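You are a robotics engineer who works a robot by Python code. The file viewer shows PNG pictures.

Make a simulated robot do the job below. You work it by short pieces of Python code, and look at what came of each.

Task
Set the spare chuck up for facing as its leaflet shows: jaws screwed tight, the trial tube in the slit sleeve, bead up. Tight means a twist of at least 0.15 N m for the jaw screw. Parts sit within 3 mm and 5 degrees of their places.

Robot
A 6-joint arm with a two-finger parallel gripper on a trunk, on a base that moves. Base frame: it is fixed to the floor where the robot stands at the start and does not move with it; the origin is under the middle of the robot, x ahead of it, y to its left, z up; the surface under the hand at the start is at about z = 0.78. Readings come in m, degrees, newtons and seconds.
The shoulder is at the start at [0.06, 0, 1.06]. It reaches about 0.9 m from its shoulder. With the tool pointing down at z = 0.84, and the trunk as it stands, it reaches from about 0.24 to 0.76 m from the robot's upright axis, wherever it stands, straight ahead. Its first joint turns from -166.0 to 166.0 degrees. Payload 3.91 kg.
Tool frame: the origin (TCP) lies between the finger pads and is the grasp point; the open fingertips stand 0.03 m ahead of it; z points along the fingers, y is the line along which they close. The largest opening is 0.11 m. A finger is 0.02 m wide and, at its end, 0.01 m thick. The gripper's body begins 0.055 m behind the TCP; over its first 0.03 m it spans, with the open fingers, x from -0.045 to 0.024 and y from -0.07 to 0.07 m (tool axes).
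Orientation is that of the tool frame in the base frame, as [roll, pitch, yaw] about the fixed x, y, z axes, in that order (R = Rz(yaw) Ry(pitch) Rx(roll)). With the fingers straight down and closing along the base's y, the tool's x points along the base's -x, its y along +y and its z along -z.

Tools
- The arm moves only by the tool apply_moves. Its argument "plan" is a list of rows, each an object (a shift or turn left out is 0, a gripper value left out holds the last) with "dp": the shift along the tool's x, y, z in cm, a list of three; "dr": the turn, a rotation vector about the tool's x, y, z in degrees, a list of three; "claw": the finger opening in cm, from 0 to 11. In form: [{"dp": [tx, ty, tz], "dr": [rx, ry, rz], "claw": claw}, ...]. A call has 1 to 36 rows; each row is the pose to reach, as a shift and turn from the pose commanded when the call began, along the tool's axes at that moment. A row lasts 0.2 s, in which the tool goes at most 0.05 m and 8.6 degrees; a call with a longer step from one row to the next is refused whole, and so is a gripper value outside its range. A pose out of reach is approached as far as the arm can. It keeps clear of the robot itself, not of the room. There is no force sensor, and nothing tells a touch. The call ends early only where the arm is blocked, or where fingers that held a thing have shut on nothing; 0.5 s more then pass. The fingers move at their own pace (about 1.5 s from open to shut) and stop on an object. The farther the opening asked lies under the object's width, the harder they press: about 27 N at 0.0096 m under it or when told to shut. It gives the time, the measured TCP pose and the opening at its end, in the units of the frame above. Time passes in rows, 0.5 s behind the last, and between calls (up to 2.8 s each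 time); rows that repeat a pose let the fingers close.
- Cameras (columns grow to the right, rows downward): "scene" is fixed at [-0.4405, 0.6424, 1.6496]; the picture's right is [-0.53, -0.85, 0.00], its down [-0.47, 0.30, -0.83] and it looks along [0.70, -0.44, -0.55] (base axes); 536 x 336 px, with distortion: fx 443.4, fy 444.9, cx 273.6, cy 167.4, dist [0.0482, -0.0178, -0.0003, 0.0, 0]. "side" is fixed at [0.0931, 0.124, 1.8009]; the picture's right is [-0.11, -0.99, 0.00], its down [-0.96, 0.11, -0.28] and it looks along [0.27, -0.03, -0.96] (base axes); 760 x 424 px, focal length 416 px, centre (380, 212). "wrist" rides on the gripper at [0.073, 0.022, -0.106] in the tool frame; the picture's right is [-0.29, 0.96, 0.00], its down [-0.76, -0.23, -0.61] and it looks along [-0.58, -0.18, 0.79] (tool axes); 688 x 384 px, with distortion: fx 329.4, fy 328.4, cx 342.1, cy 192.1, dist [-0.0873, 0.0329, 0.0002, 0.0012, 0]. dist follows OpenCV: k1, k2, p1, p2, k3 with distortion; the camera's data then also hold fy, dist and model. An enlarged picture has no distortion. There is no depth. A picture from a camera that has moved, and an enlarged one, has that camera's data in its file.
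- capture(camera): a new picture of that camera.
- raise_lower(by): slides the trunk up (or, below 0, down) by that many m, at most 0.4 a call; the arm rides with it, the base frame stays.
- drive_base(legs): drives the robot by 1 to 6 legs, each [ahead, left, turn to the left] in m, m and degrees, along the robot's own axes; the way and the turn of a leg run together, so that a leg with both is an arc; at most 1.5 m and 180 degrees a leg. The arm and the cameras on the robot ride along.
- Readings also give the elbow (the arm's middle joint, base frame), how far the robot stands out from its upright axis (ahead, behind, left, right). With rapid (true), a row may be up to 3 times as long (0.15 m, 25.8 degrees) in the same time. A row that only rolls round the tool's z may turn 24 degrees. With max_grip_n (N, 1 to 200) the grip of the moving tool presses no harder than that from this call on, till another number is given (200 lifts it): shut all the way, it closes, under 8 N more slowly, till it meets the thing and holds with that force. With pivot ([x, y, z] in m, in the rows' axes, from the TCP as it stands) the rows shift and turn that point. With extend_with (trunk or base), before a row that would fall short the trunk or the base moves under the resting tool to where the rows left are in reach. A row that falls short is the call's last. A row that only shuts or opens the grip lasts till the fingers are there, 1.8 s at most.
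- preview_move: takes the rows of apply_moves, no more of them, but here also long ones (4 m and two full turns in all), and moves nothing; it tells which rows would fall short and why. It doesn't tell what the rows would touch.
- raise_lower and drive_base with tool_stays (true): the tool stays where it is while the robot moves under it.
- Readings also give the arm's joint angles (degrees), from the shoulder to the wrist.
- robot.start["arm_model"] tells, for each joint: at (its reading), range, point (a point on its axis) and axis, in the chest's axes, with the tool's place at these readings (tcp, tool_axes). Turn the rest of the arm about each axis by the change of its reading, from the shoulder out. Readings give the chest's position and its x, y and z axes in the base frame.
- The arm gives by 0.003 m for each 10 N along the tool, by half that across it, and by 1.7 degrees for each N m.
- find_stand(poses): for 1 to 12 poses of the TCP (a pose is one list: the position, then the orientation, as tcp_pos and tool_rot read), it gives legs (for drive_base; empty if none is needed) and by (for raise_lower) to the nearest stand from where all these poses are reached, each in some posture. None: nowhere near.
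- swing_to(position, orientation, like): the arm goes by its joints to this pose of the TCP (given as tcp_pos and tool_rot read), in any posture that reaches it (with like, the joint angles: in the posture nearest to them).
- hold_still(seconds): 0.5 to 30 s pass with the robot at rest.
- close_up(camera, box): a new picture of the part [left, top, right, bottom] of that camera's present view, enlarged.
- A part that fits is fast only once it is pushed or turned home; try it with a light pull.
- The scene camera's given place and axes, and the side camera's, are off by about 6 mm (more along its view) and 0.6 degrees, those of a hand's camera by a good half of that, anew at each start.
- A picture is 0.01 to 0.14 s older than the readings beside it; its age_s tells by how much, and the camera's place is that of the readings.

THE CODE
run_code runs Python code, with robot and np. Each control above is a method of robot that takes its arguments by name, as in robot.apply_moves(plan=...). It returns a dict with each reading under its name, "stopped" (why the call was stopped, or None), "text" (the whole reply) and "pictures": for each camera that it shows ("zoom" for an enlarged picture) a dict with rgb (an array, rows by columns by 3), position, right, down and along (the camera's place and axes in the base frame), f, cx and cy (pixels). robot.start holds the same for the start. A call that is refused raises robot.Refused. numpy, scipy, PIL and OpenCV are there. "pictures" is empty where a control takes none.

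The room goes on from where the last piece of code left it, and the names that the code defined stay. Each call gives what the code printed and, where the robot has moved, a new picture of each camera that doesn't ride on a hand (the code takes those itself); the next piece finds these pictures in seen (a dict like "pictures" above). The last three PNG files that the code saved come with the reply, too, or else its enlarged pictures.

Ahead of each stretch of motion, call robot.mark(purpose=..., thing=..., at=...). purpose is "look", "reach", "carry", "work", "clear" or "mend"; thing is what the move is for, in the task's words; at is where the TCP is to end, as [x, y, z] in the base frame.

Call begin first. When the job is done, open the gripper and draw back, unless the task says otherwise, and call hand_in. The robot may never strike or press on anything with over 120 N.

Request:
begin()

```text
The code runs in /workdir/runs/start0.
clock: 0.0
tcp_pos: [0.4127, -0.2027, 1.1539]
tool_rot: [180.0, 0.1, -180.0]
finger_gap: 0.1099
joint angles: [29.9, 16.4, 0.0, 78.4, 0.0, 85.2, -29.9]
elbow: [0.1214, -0.0351, 1.4159]
trunk travel left (down, up): [-0.5, 0.09]
robot x, y, heading: [-0.0011, 0.0014, -0.4]
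stands out: [0.466, 0.296, 0.296, 0.296]
chest position: [0.0008, 0.0006, 1.0597]
chest axes: [[1.0, 0.0, -0.0004], [0.0, 1.0, -0.0001], [0.0004, 0.0001, 1.0]]
at 0 s; pictures: scene, side
```

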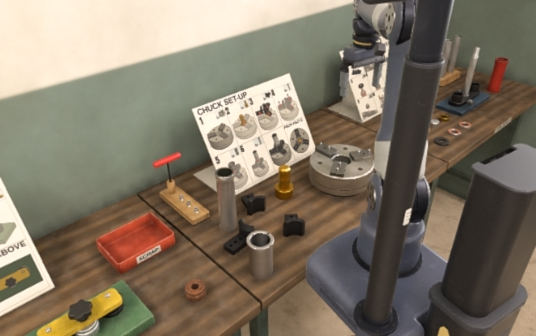

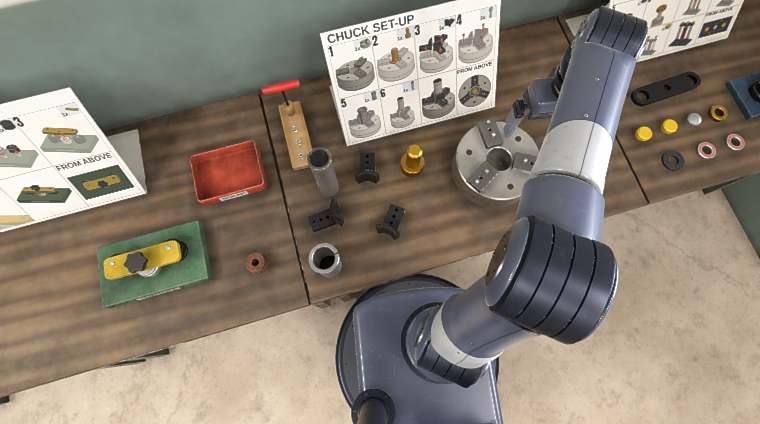

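```python
from PIL import Image
import cv2
def save(p,name):
    Image.fromarray(p['rgb'] if isinstance(p,dict) else p).save(name)
r=robot.close_up(camera='side',box=[315,0,505,150]); save(r['pictures']['zoom'],'a.png'); print(r['text'])
print({k:(v if k!='rgb' else v.shape) for k,v in r['pictures']['zoom'].items()})
r=robot.close_up(camera='scene',box=[185,65,325,200]); save(r['pictures']['zoom'],'b.png')
r=robot.capture(camera='wrist'); save(r['pictures']['wrist'],'c.png')
print({k:(v if k!='rgb' else v.shape) for k,v in r['pictures']['wrist'].items()})
print({k:v for k,v in robot.start.items() if k!='pictures'})
```

```text
2.83 times; it has an f, cx and cy of its own
{'position': array([0.0931, 0.124 , 1.8009]), 'right': array([-0.1101, -0.9939,  0.    ]), 'down': array([-0.9552,  0.1058, -0.2762]), 'along': array([ 0.2746, -0.0304, -0.9611]), 'f': 1175.0, 'cx': 295.2, 'cy': 599.3, 'age_s': 0.096, 'rgb': (424, 760, 3)}
{'position': array([ 0.3393, -0.1806,  1.2588]), 'right': array([ 2.891e-01,  9.573e-01, -1.000e-04]), 'down': array([ 0.7604, -0.2296,  0.6074]), 'along': array([ 0.5814, -0.1757, -0.7944]), 'f': 329.4, 'cx': 342.1, 'cy': 192.1, 'fy': 328.4, 'dist': array([-0.0873,  0.0329,  0.0002,  0.0012,  0.    ]), 'model': 'radial', 'age_s': 0.094, 'rgb': (384, 688, 3)}
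{'stopped': None, 'text': 'clock: 0.0\ntcp_pos: [0.4127, -0.2027, 1.1539]\ntool_rot: [180.0, 0.1, -180.0]\nfinger_gap: 0.1099\njoint angles: [29.9, 16.4, 0.0, 78.4, 0.0, 85.2, -29.9]\nelbow: [0.1214, -0.0351, 1.4159]\ntrunk travel left (down, up): [-0.5, 0.09]\nrobot x, y, heading: [-0.0011, 0.0014, -0.4]\nstands out: [0.466, 0.296, 0.296, 0.296]\nchest position: [0.0008, 0.0006, 1.0597]\nchest axes: [[1.0, 0.0, -0.0004], [0.0, 1.0, -0.0001], [0.0004, 0.0001, 1.0]]', 'clock': 0.0, 'tcp_pos': [0.4127, -0.2027, 1.1539], 'tool_rot': [180.0, 0.1, -180.0], 'finger_gap': 0.1099, 'joint angles': [29.9, 16.4, 0.0, 78.4, 0.0, 85.2, -29.9], 'elbow': [0.1214, -0.0351, 1.4159], 'trunk travel left (down, up)': [-0.5, 0.09], 'robot x, y, heading': [-0.0011, 0.0014, -0.4], 'stands out': [0.466, 0.296, 0.296, 0.296], 'chest position': [0.0008, 0.0006, 1.0597], 'chest axes': [[1.0, 0.0, -0.0004], [0.0, 1.0, -0.0001], [0.0004, 0.0001, 1.0]], 'arm_model': {'at': [29.9, 16.42, 0.0, 78.38, -0.01, 85.2, -29.89], 'range': [[-164.0, 164.0], [-84.0, 118.0], [0.0, 0.0], [2.0, 152.0], [-164.0, 164.0], [-115.0, 115.0], [-172.0, 172.0]], 'point': [[0.0596, -0.0001, -0.1654], [0.0596, -0.0001, 0.0002], [0.0863, -0.0155, 0.1049], [0.1237, -0.037, 0.3578], [0.2144, -0.0892, 0.319], [0.4118, -0.2027, 0.2999], [0.4118, -0.2027, 0.2299]], 'axis': [[0.0004, 0.0001, -1.0], [0.4984, 0.8669, 0.0002], [0.0, 0.0, 0.0], [0.4984, 0.8669, 0.0002], [0.8639, -0.4967, -0.0834], [0.4984, 0.8669, 0.0001], [0.0003, 0.0, -1.0]], 'slides': [False, False, False, False, False, False, False], 'tcp': [0.4119, -0.2027, 0.0949], 'tool_axes': [[-1.0, 0.0001, -0.0003], [0.0001, 1.0, 0.0], [0.0003, 0.0, -1.0]]}}
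at 0 s; pictures: a.png, b.png, c.png
```

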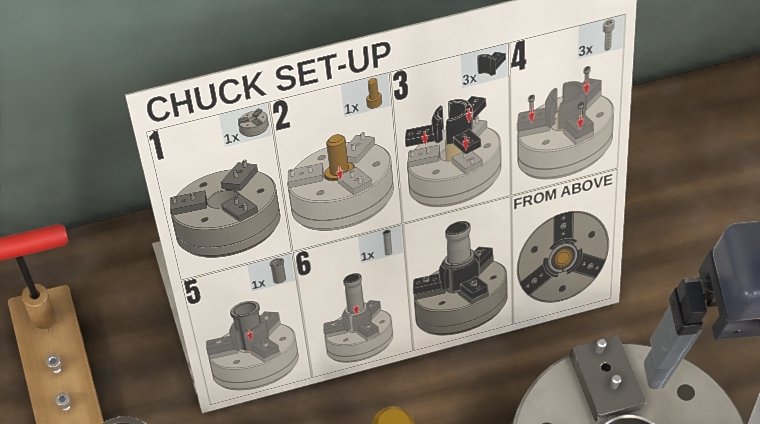

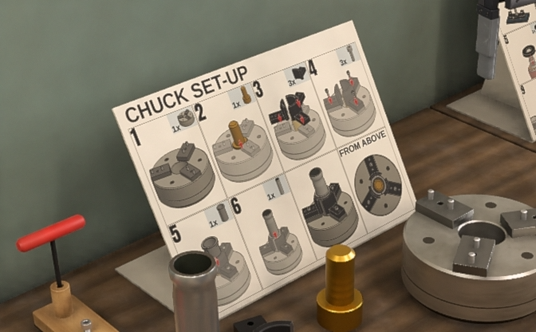

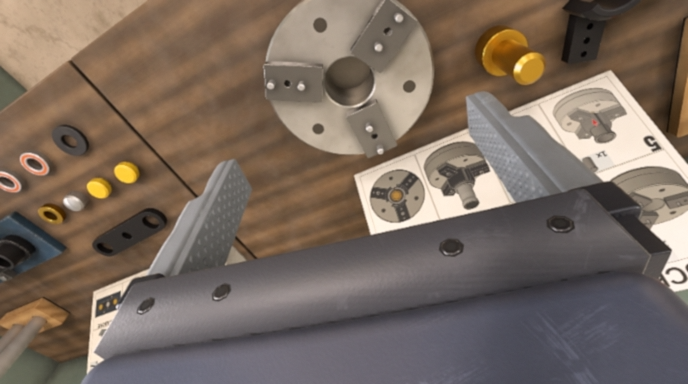

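```python
def zoom(cam,box,name=None,scale=1):
    r=robot.close_up(camera=cam,box=box); p=r['pictures']['zoom']
    if name:
        im=Image.fromarray(p['rgb'])
        if scale!=1: im=im.resize((int(im.width*scale),int(im.height*scale)),Image.LANCZOS)
        im.save(name)
    return p
zoom('side',[328,20,420,96],'a.png',1.7)
zoom('side',[408,0,500,76],'b.png',1.7)
zoom('side',[335,80,425,145],'c.png',1.7)
```

```text
at 0 s; pictures: a.png, b.png, c.png
```

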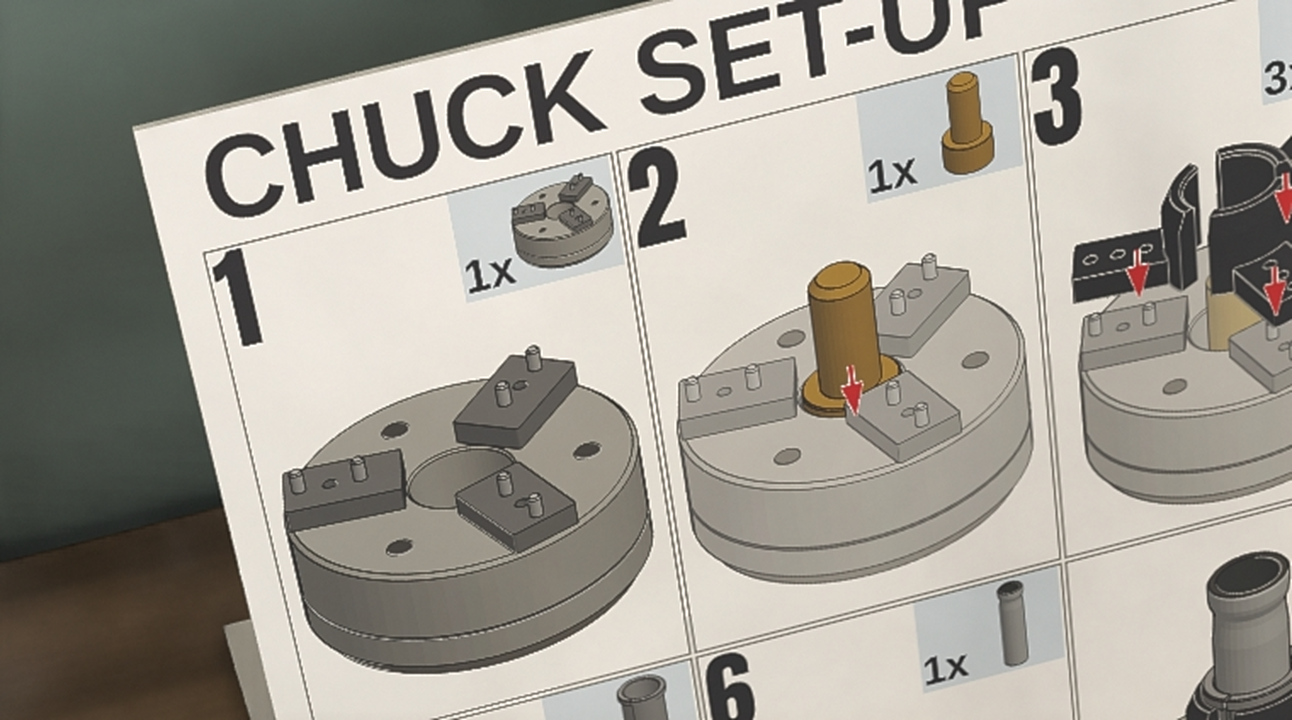

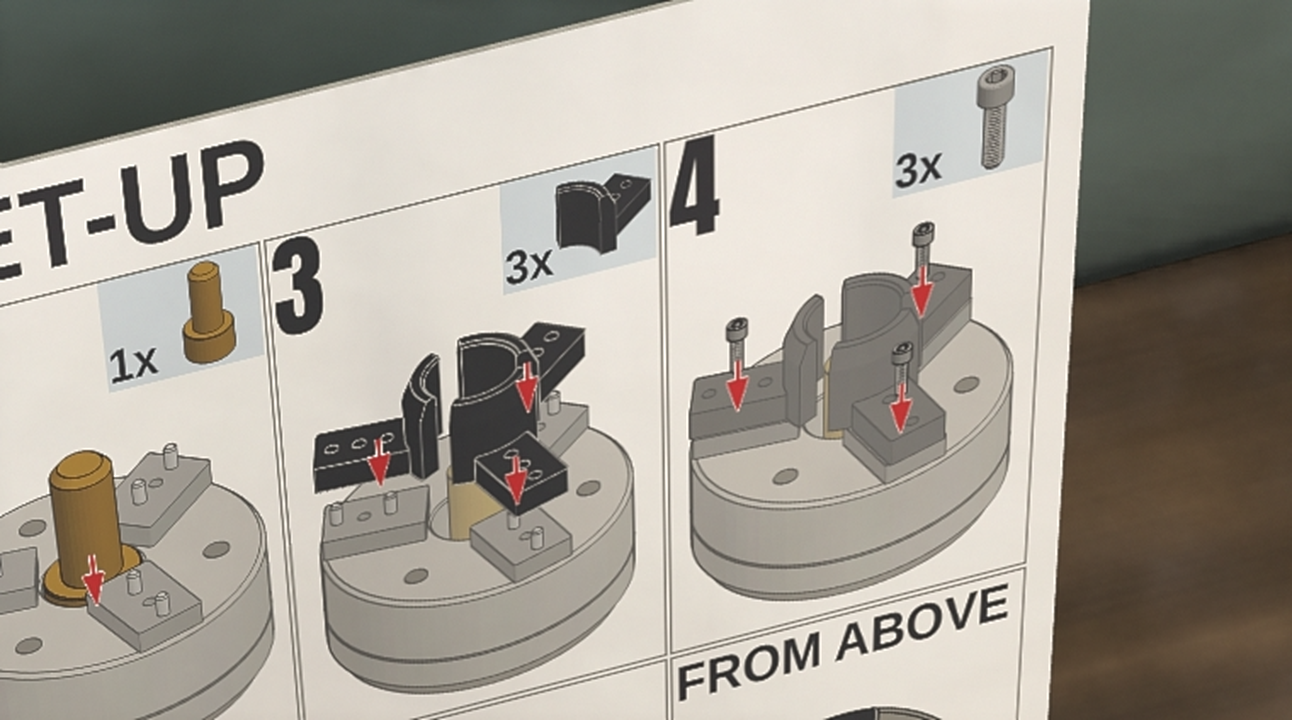

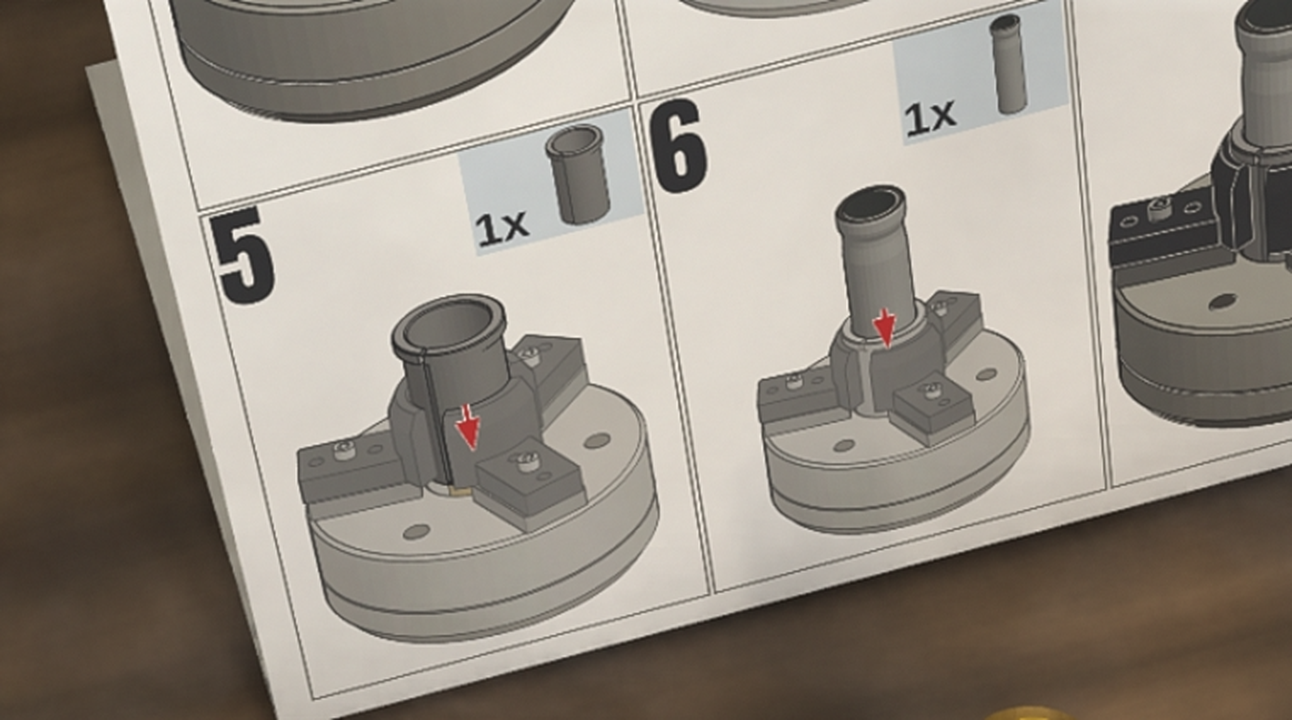

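```python
zoom('side',[410,58,500,128],'a.png',1.7)
zoom('side',[290,135,440,285],'b.png',2)
zoom('side',[250,70,350,180],'c.png',2)
```

```text
at 0 s; pictures: a.png, b.png, c.png
```

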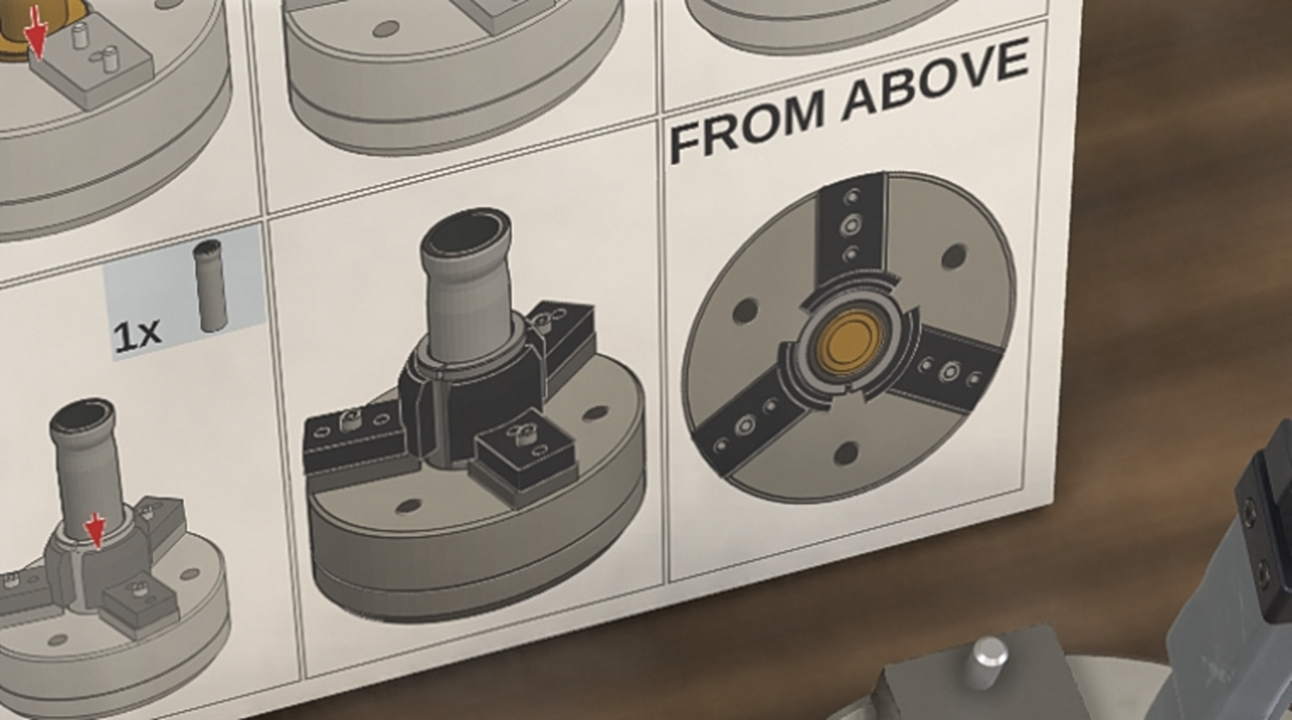

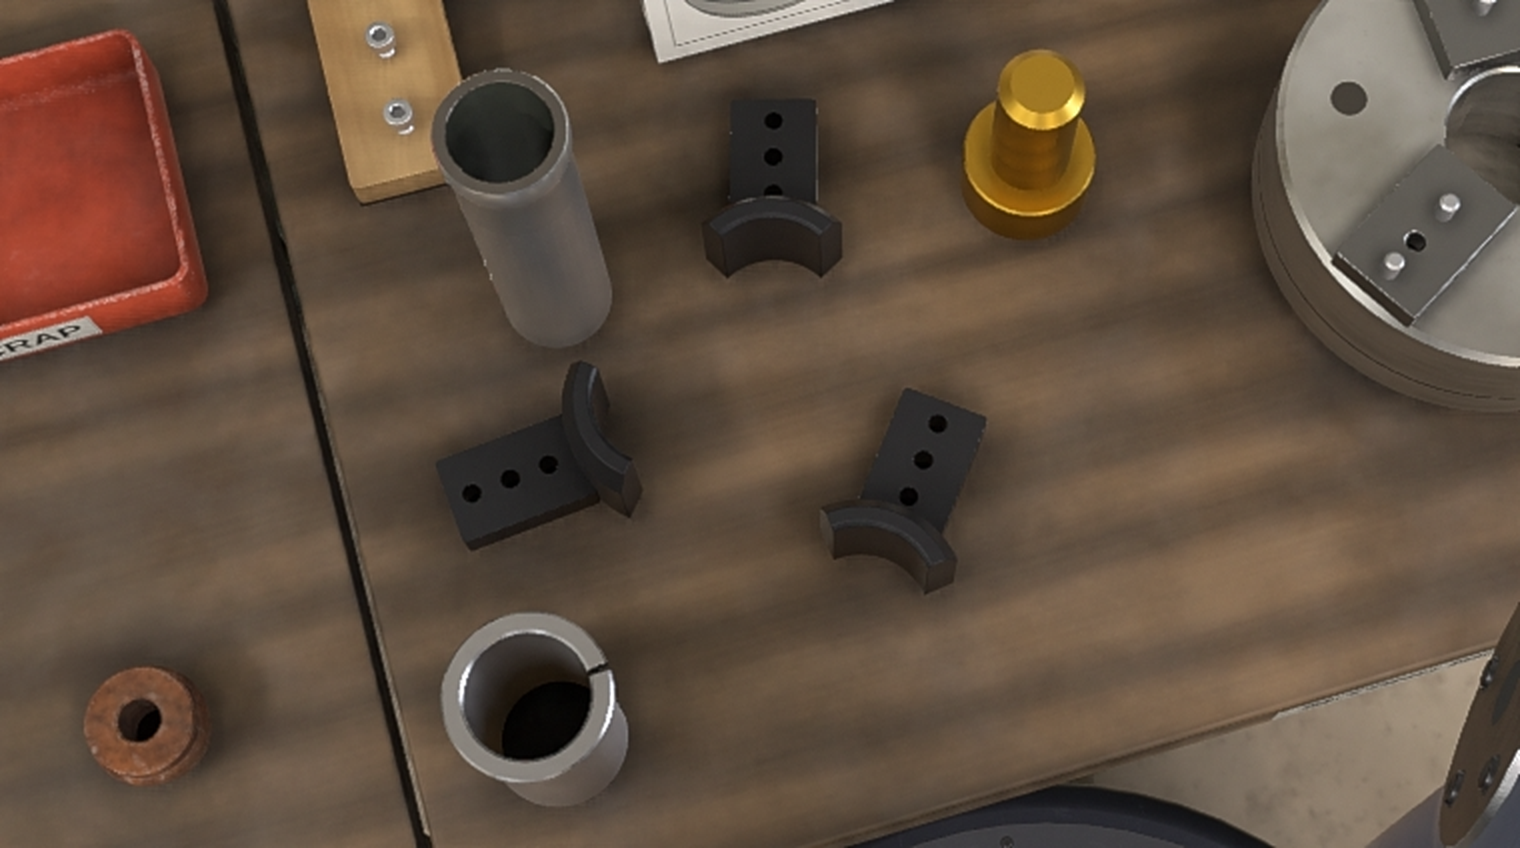

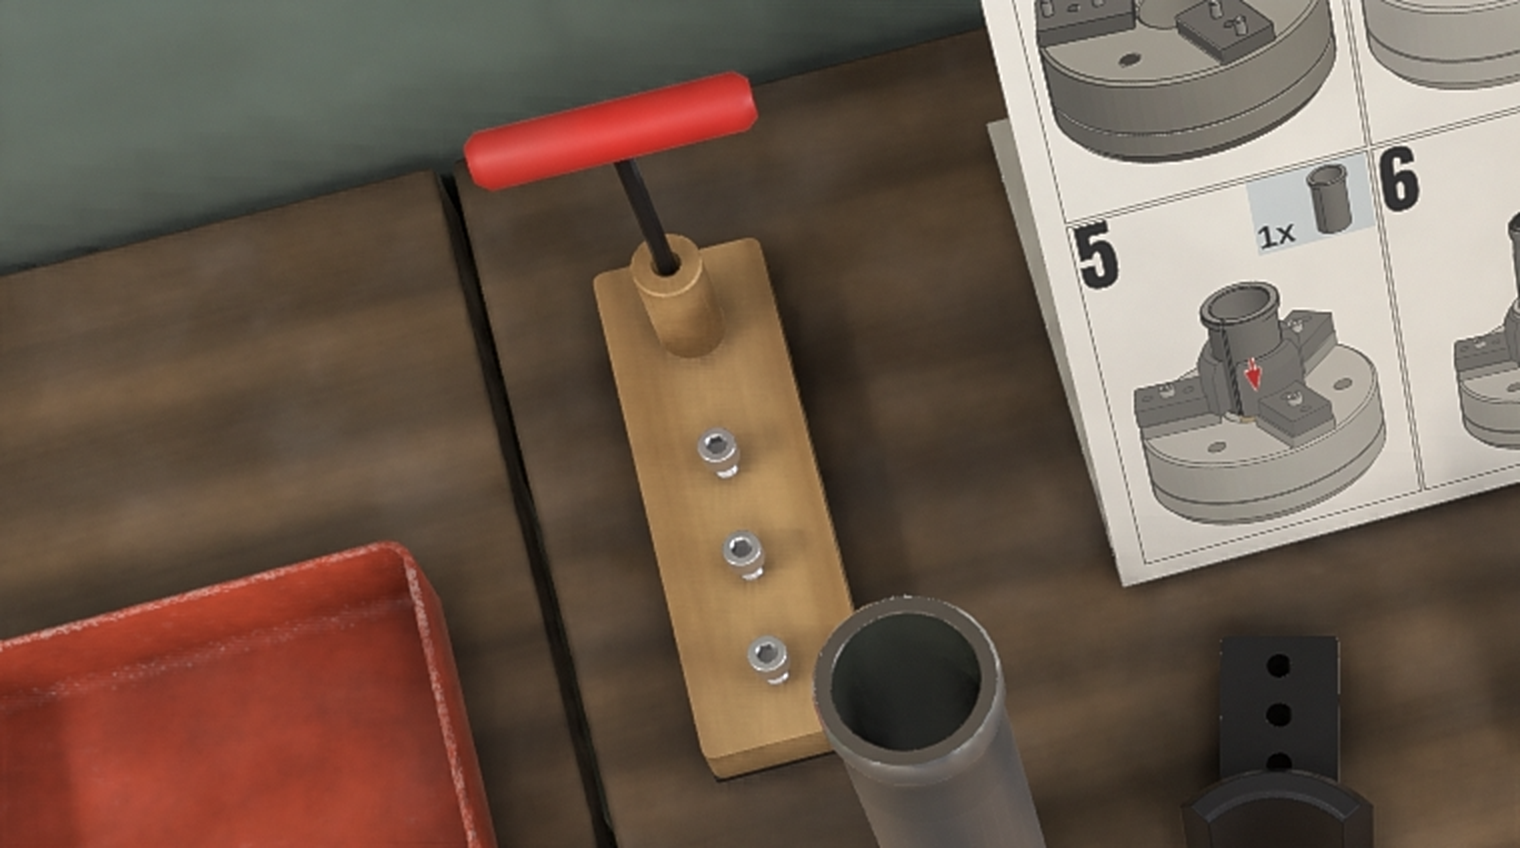

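```python
Z={}
Z['s_chuck']=zoom('side',[445,115,545,210],'a.png',2)
Z['c_chuck']=zoom('scene',[300,138,390,200],'b.png',2.5)
Z['w_chuck']=zoom('wrist',[255,0,445,165],'c.png',2)
for k in Z: print(k,{a:b for a,b in Z[k].items() if a!='rgb'})
```

```text
s_chuck {'position': array([0.0931, 0.124 , 1.8009]), 'right': array([-0.1101, -0.9939,  0.    ]), 'down': array([-0.9552,  0.1058, -0.2762]), 'along': array([ 0.2746, -0.0304, -0.9611]), 'f': 1855.3, 'cx': -133.3, 'cy': 432.9, 'age_s': 0.096}
c_chuck {'position': array([-0.4405,  0.6424,  1.6496]), 'right': array([-0.5336, -0.8457,  0.    ]), 'down': array([-0.4688,  0.2958, -0.8323]), 'along': array([ 0.7039, -0.4441, -0.5543]), 'f': 2380.3, 'cx': -114.4, 'cy': 157.1, 'age_s': 0.088}
w_chuck {'position': array([ 0.3393, -0.1806,  1.2588]), 'right': array([ 2.891e-01,  9.573e-01, -1.000e-04]), 'down': array([ 0.7604, -0.2296,  0.6074]), 'along': array([ 0.5814, -0.1757, -0.7944]), 'f': 731.4, 'cx': 326.1, 'cy': 442.5, 'age_s': 0.094}
at 0 s; pictures: a.png, b.png, c.png
```

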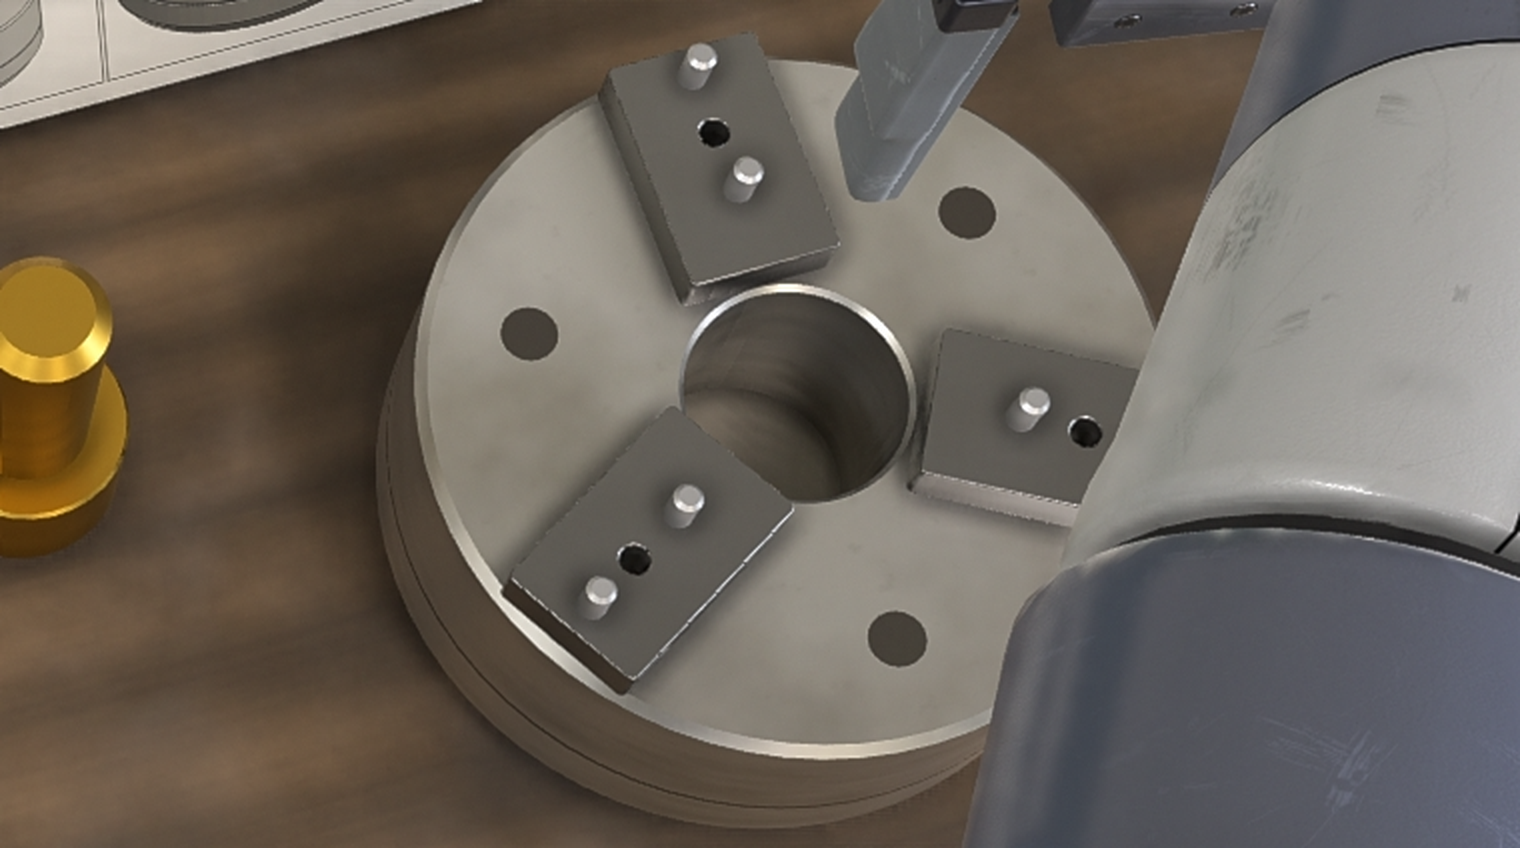

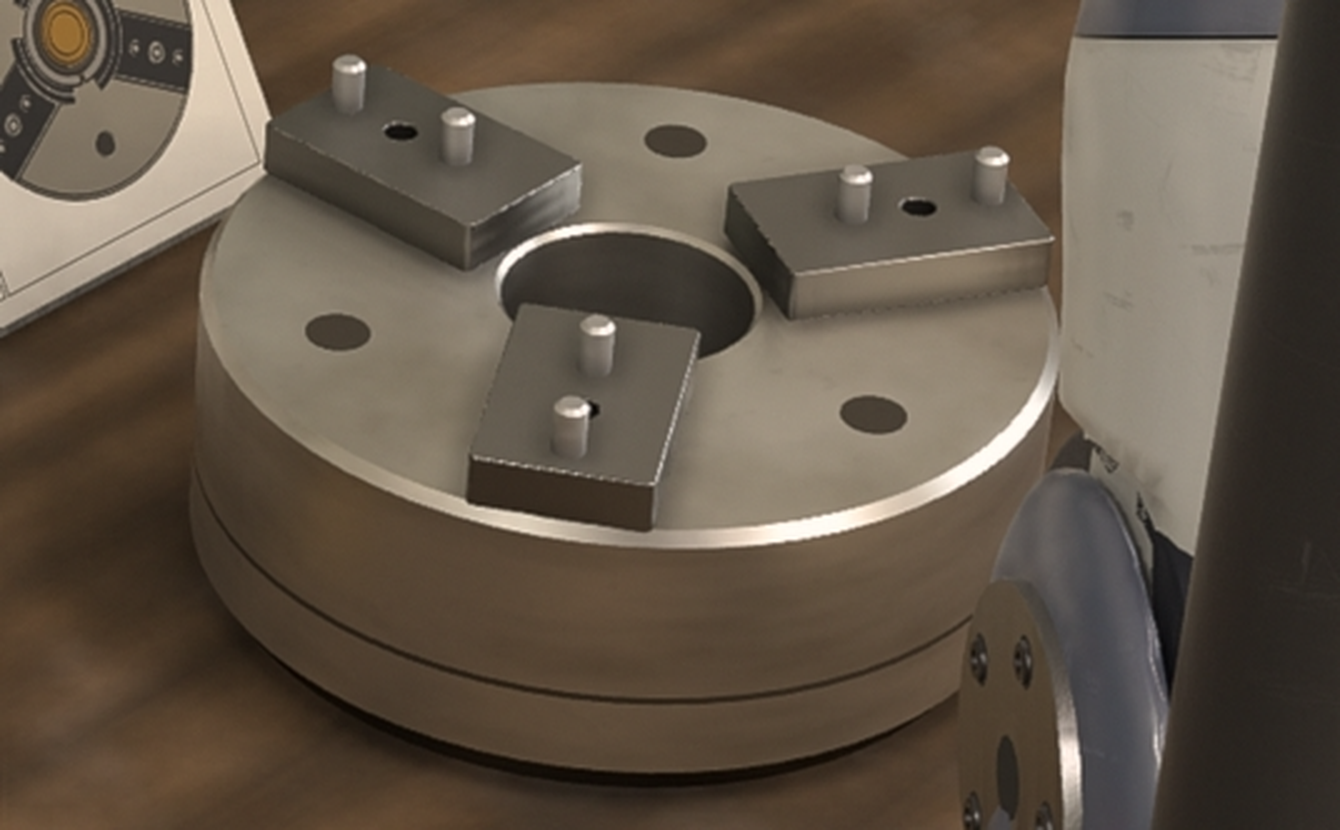

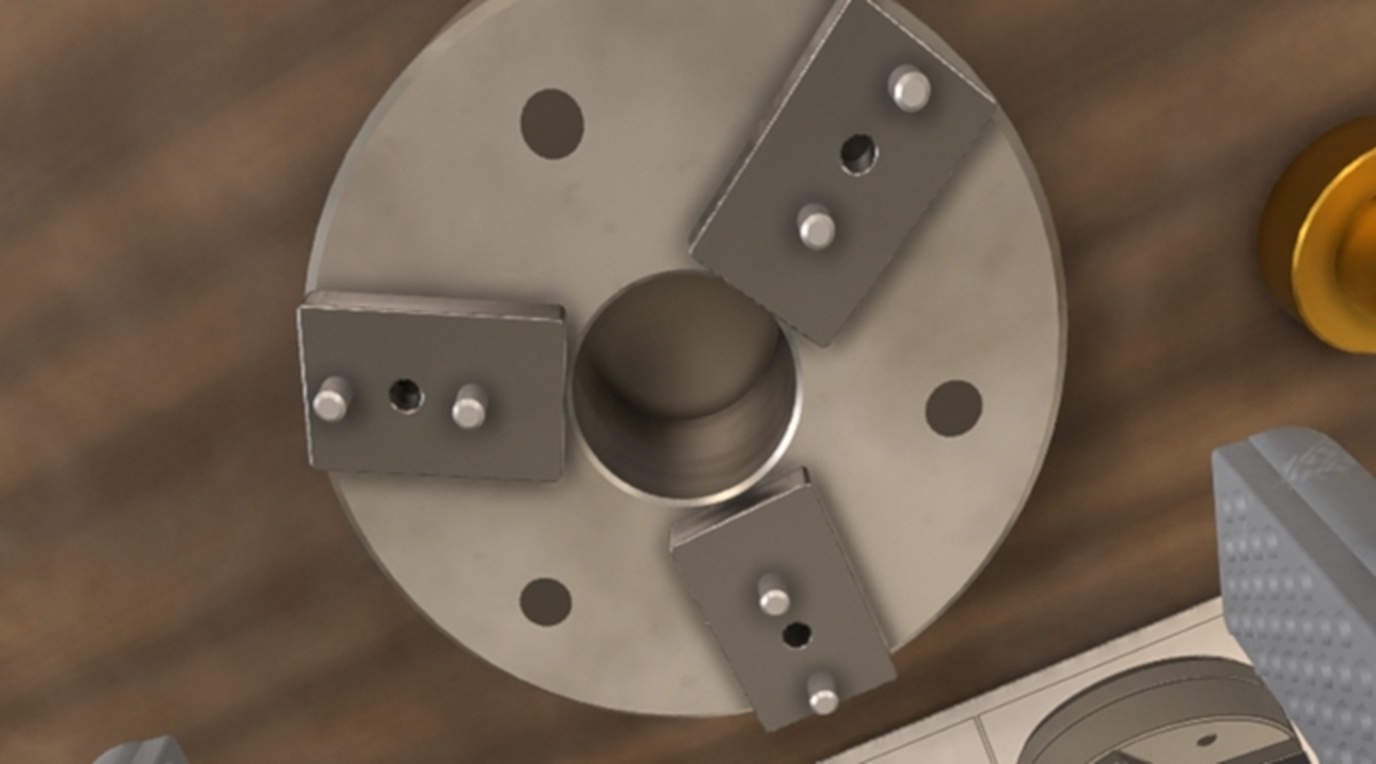

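```python
Z['c_parts']=zoom('scene',[205,160,315,235],'a.png',2.5)
Z['c_parts2']=zoom('scene',[205,210,315,285],'b.png',2.5)
Z['c_key']=zoom('scene',[135,148,235,228],'c.png',2.5)
```

```text
at 0 s; pictures: a.png, b.png, c.png
```

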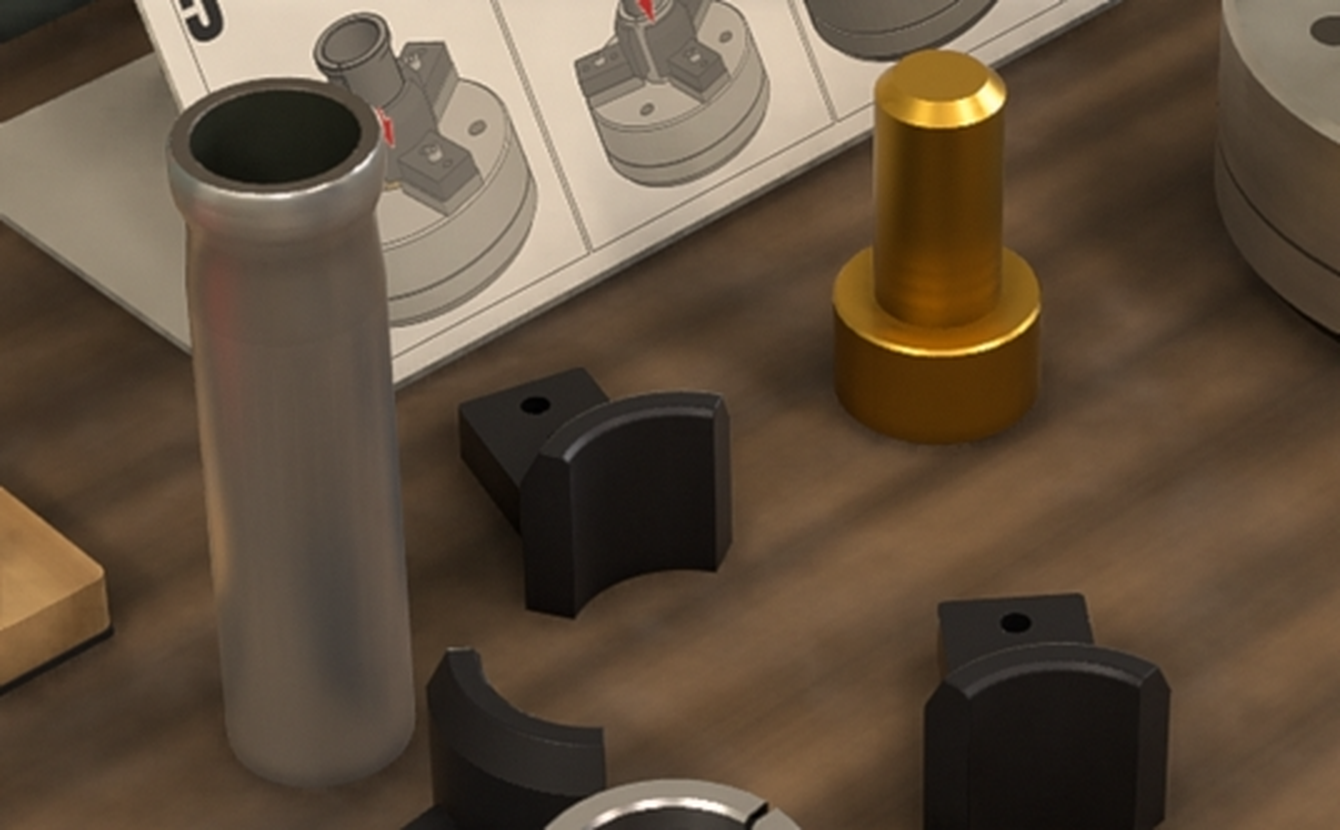

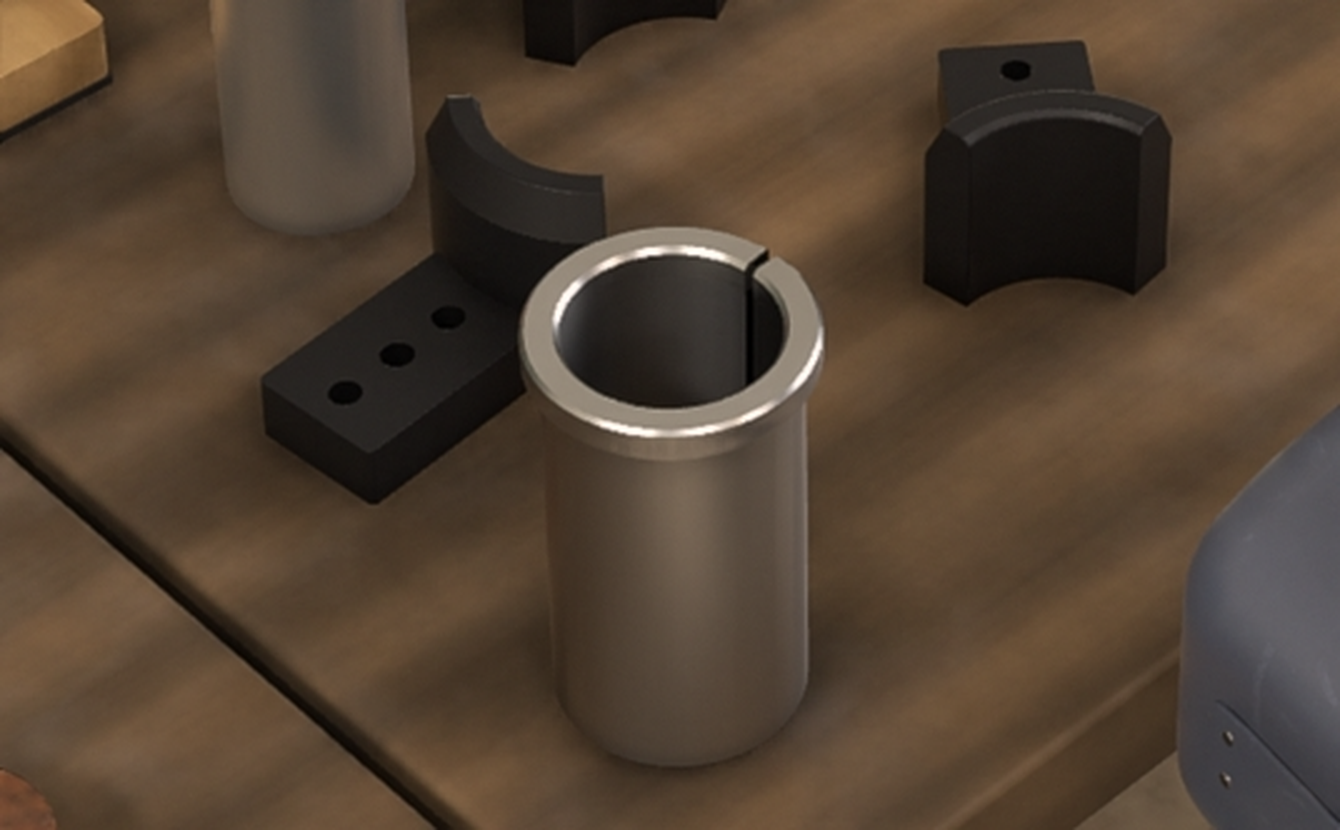

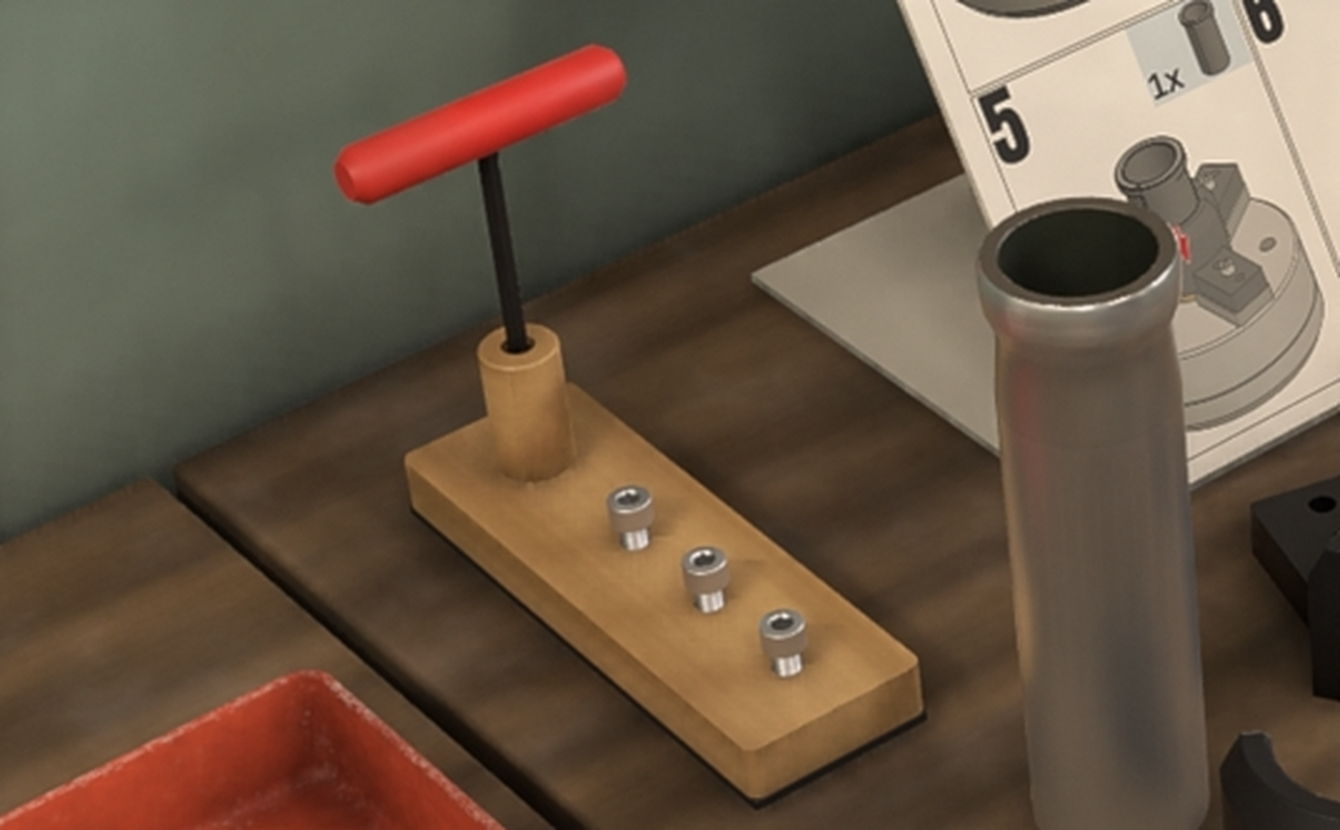

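```python
from scipy.spatial.transform import Rotation as Rot
from scipy.optimize import least_squares
np.set_printoptions(precision=4,suppress=True,linewidth=160)
OBS=[]  # (cam, pos, R(cols right,down,along), uv normalised, name, sigma(rad), viewid)
def camR(p):
    R=np.array([p['right'],p['down'],p['along']]).T
    U,S,Vt=np.linalg.svd(R); return U@Vt
def addobs(cam,p,pts,scale=1,sig=1.0,view=None):
    for n,(u,v) in pts.items():
        uu=(u+0.5)/scale-0.5; vv=(v+0.5)/scale-0.5
        OBS.append(dict(cam=cam,pos=np.array(p['position']),R=camR(p),uv=np.array([(uu-p['cx'])/p['f'],(vv-p['cy'])/p['f']]),name=n,sig=sig/p['f'],view=view or cam))
addobs('side',Z['s_chuck'],dict(Ao=(702,57),Ai=(748,170),Ah=(714,132),Bi=(688,498),Bo=(601,590),Bh=(634,559),Ci=(1035,401),Ch=(1085,432),AB=(529,333),AC=(967,212),BC=(897,638)),2)
addobs('scene',Z['c_chuck'],dict(Ao=(349,62),Ai=(457,115),Ah=(400,131),Bi=(597,322),Bo=(571,404),Ci=(855,172),Co=(991,153),Ch=(918,207),AB=(337,331),AC=(675,141),BC=(873,414)),2.5)
addobs('wrist',Z['w_chuck'],dict(Ai=(774,601),Ao=(823,700),Ah=(796,634),Bi=(817,230),Bo=(911,90),Bh=(859,154),Ci=(468,412),Co=(329,404),Ch=(405,396),AB=(953,408),AC=(545,601),BC=(552,123)),2,view='w0')
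def tri(name,cams=None):
    A=np.zeros((3,3));b=np.zeros(3)
    for o in OBS:
        if o['name']==name and (cams is None or o['cam'] in cams):
            d=o['R']@np.r_[o['uv'],1];d/=np.linalg.norm(d);M=np.eye(3)-np.outer(d,d);A+=M;b+=M@o['pos']
    return np.linalg.lstsq(A,b,rcond=None)[0]
for n in ['Ao','Ai','Ah','Bo','Bi','Bh','Co','Ci','Ch','AB','AC','BC']: print(n,tri(n))
print(Z['c_chuck']['rgb'].shape,Z['w_chuck']['rgb'].shape)
Z['s_p1']=zoom('side',[325,135,452,206],'a.png',2)
Z['s_p2']=zoom('side',[295,185,422,256],'b.png',2)
Z['s_p3']=zoom('side',[235,222,362,293],'c.png',2)
```

```text
Ao [ 0.5636 -0.1921  0.8836]
Ai [ 0.5277 -0.1981  0.8847]
Ah [ 0.5464 -0.1955  0.8714]
Bo [ 0.4119 -0.138   0.8854]
Bi [ 0.4347 -0.1649  0.8862]
Bh [ 0.423  -0.1551  0.8638]
Co [ 0.4427 -0.2919  0.8902]
Ci [ 0.4505 -0.2595  0.8897]
Ch [ 0.4452 -0.2765  0.8771]
AB [ 0.4982 -0.1387  0.8574]
AC [ 0.5194 -0.2644  0.8611]
BC [ 0.3976 -0.2208  0.8622]
(332, 536, 3) (382, 688, 3)
at 0 s; pictures: a.png, b.png, c.png
```

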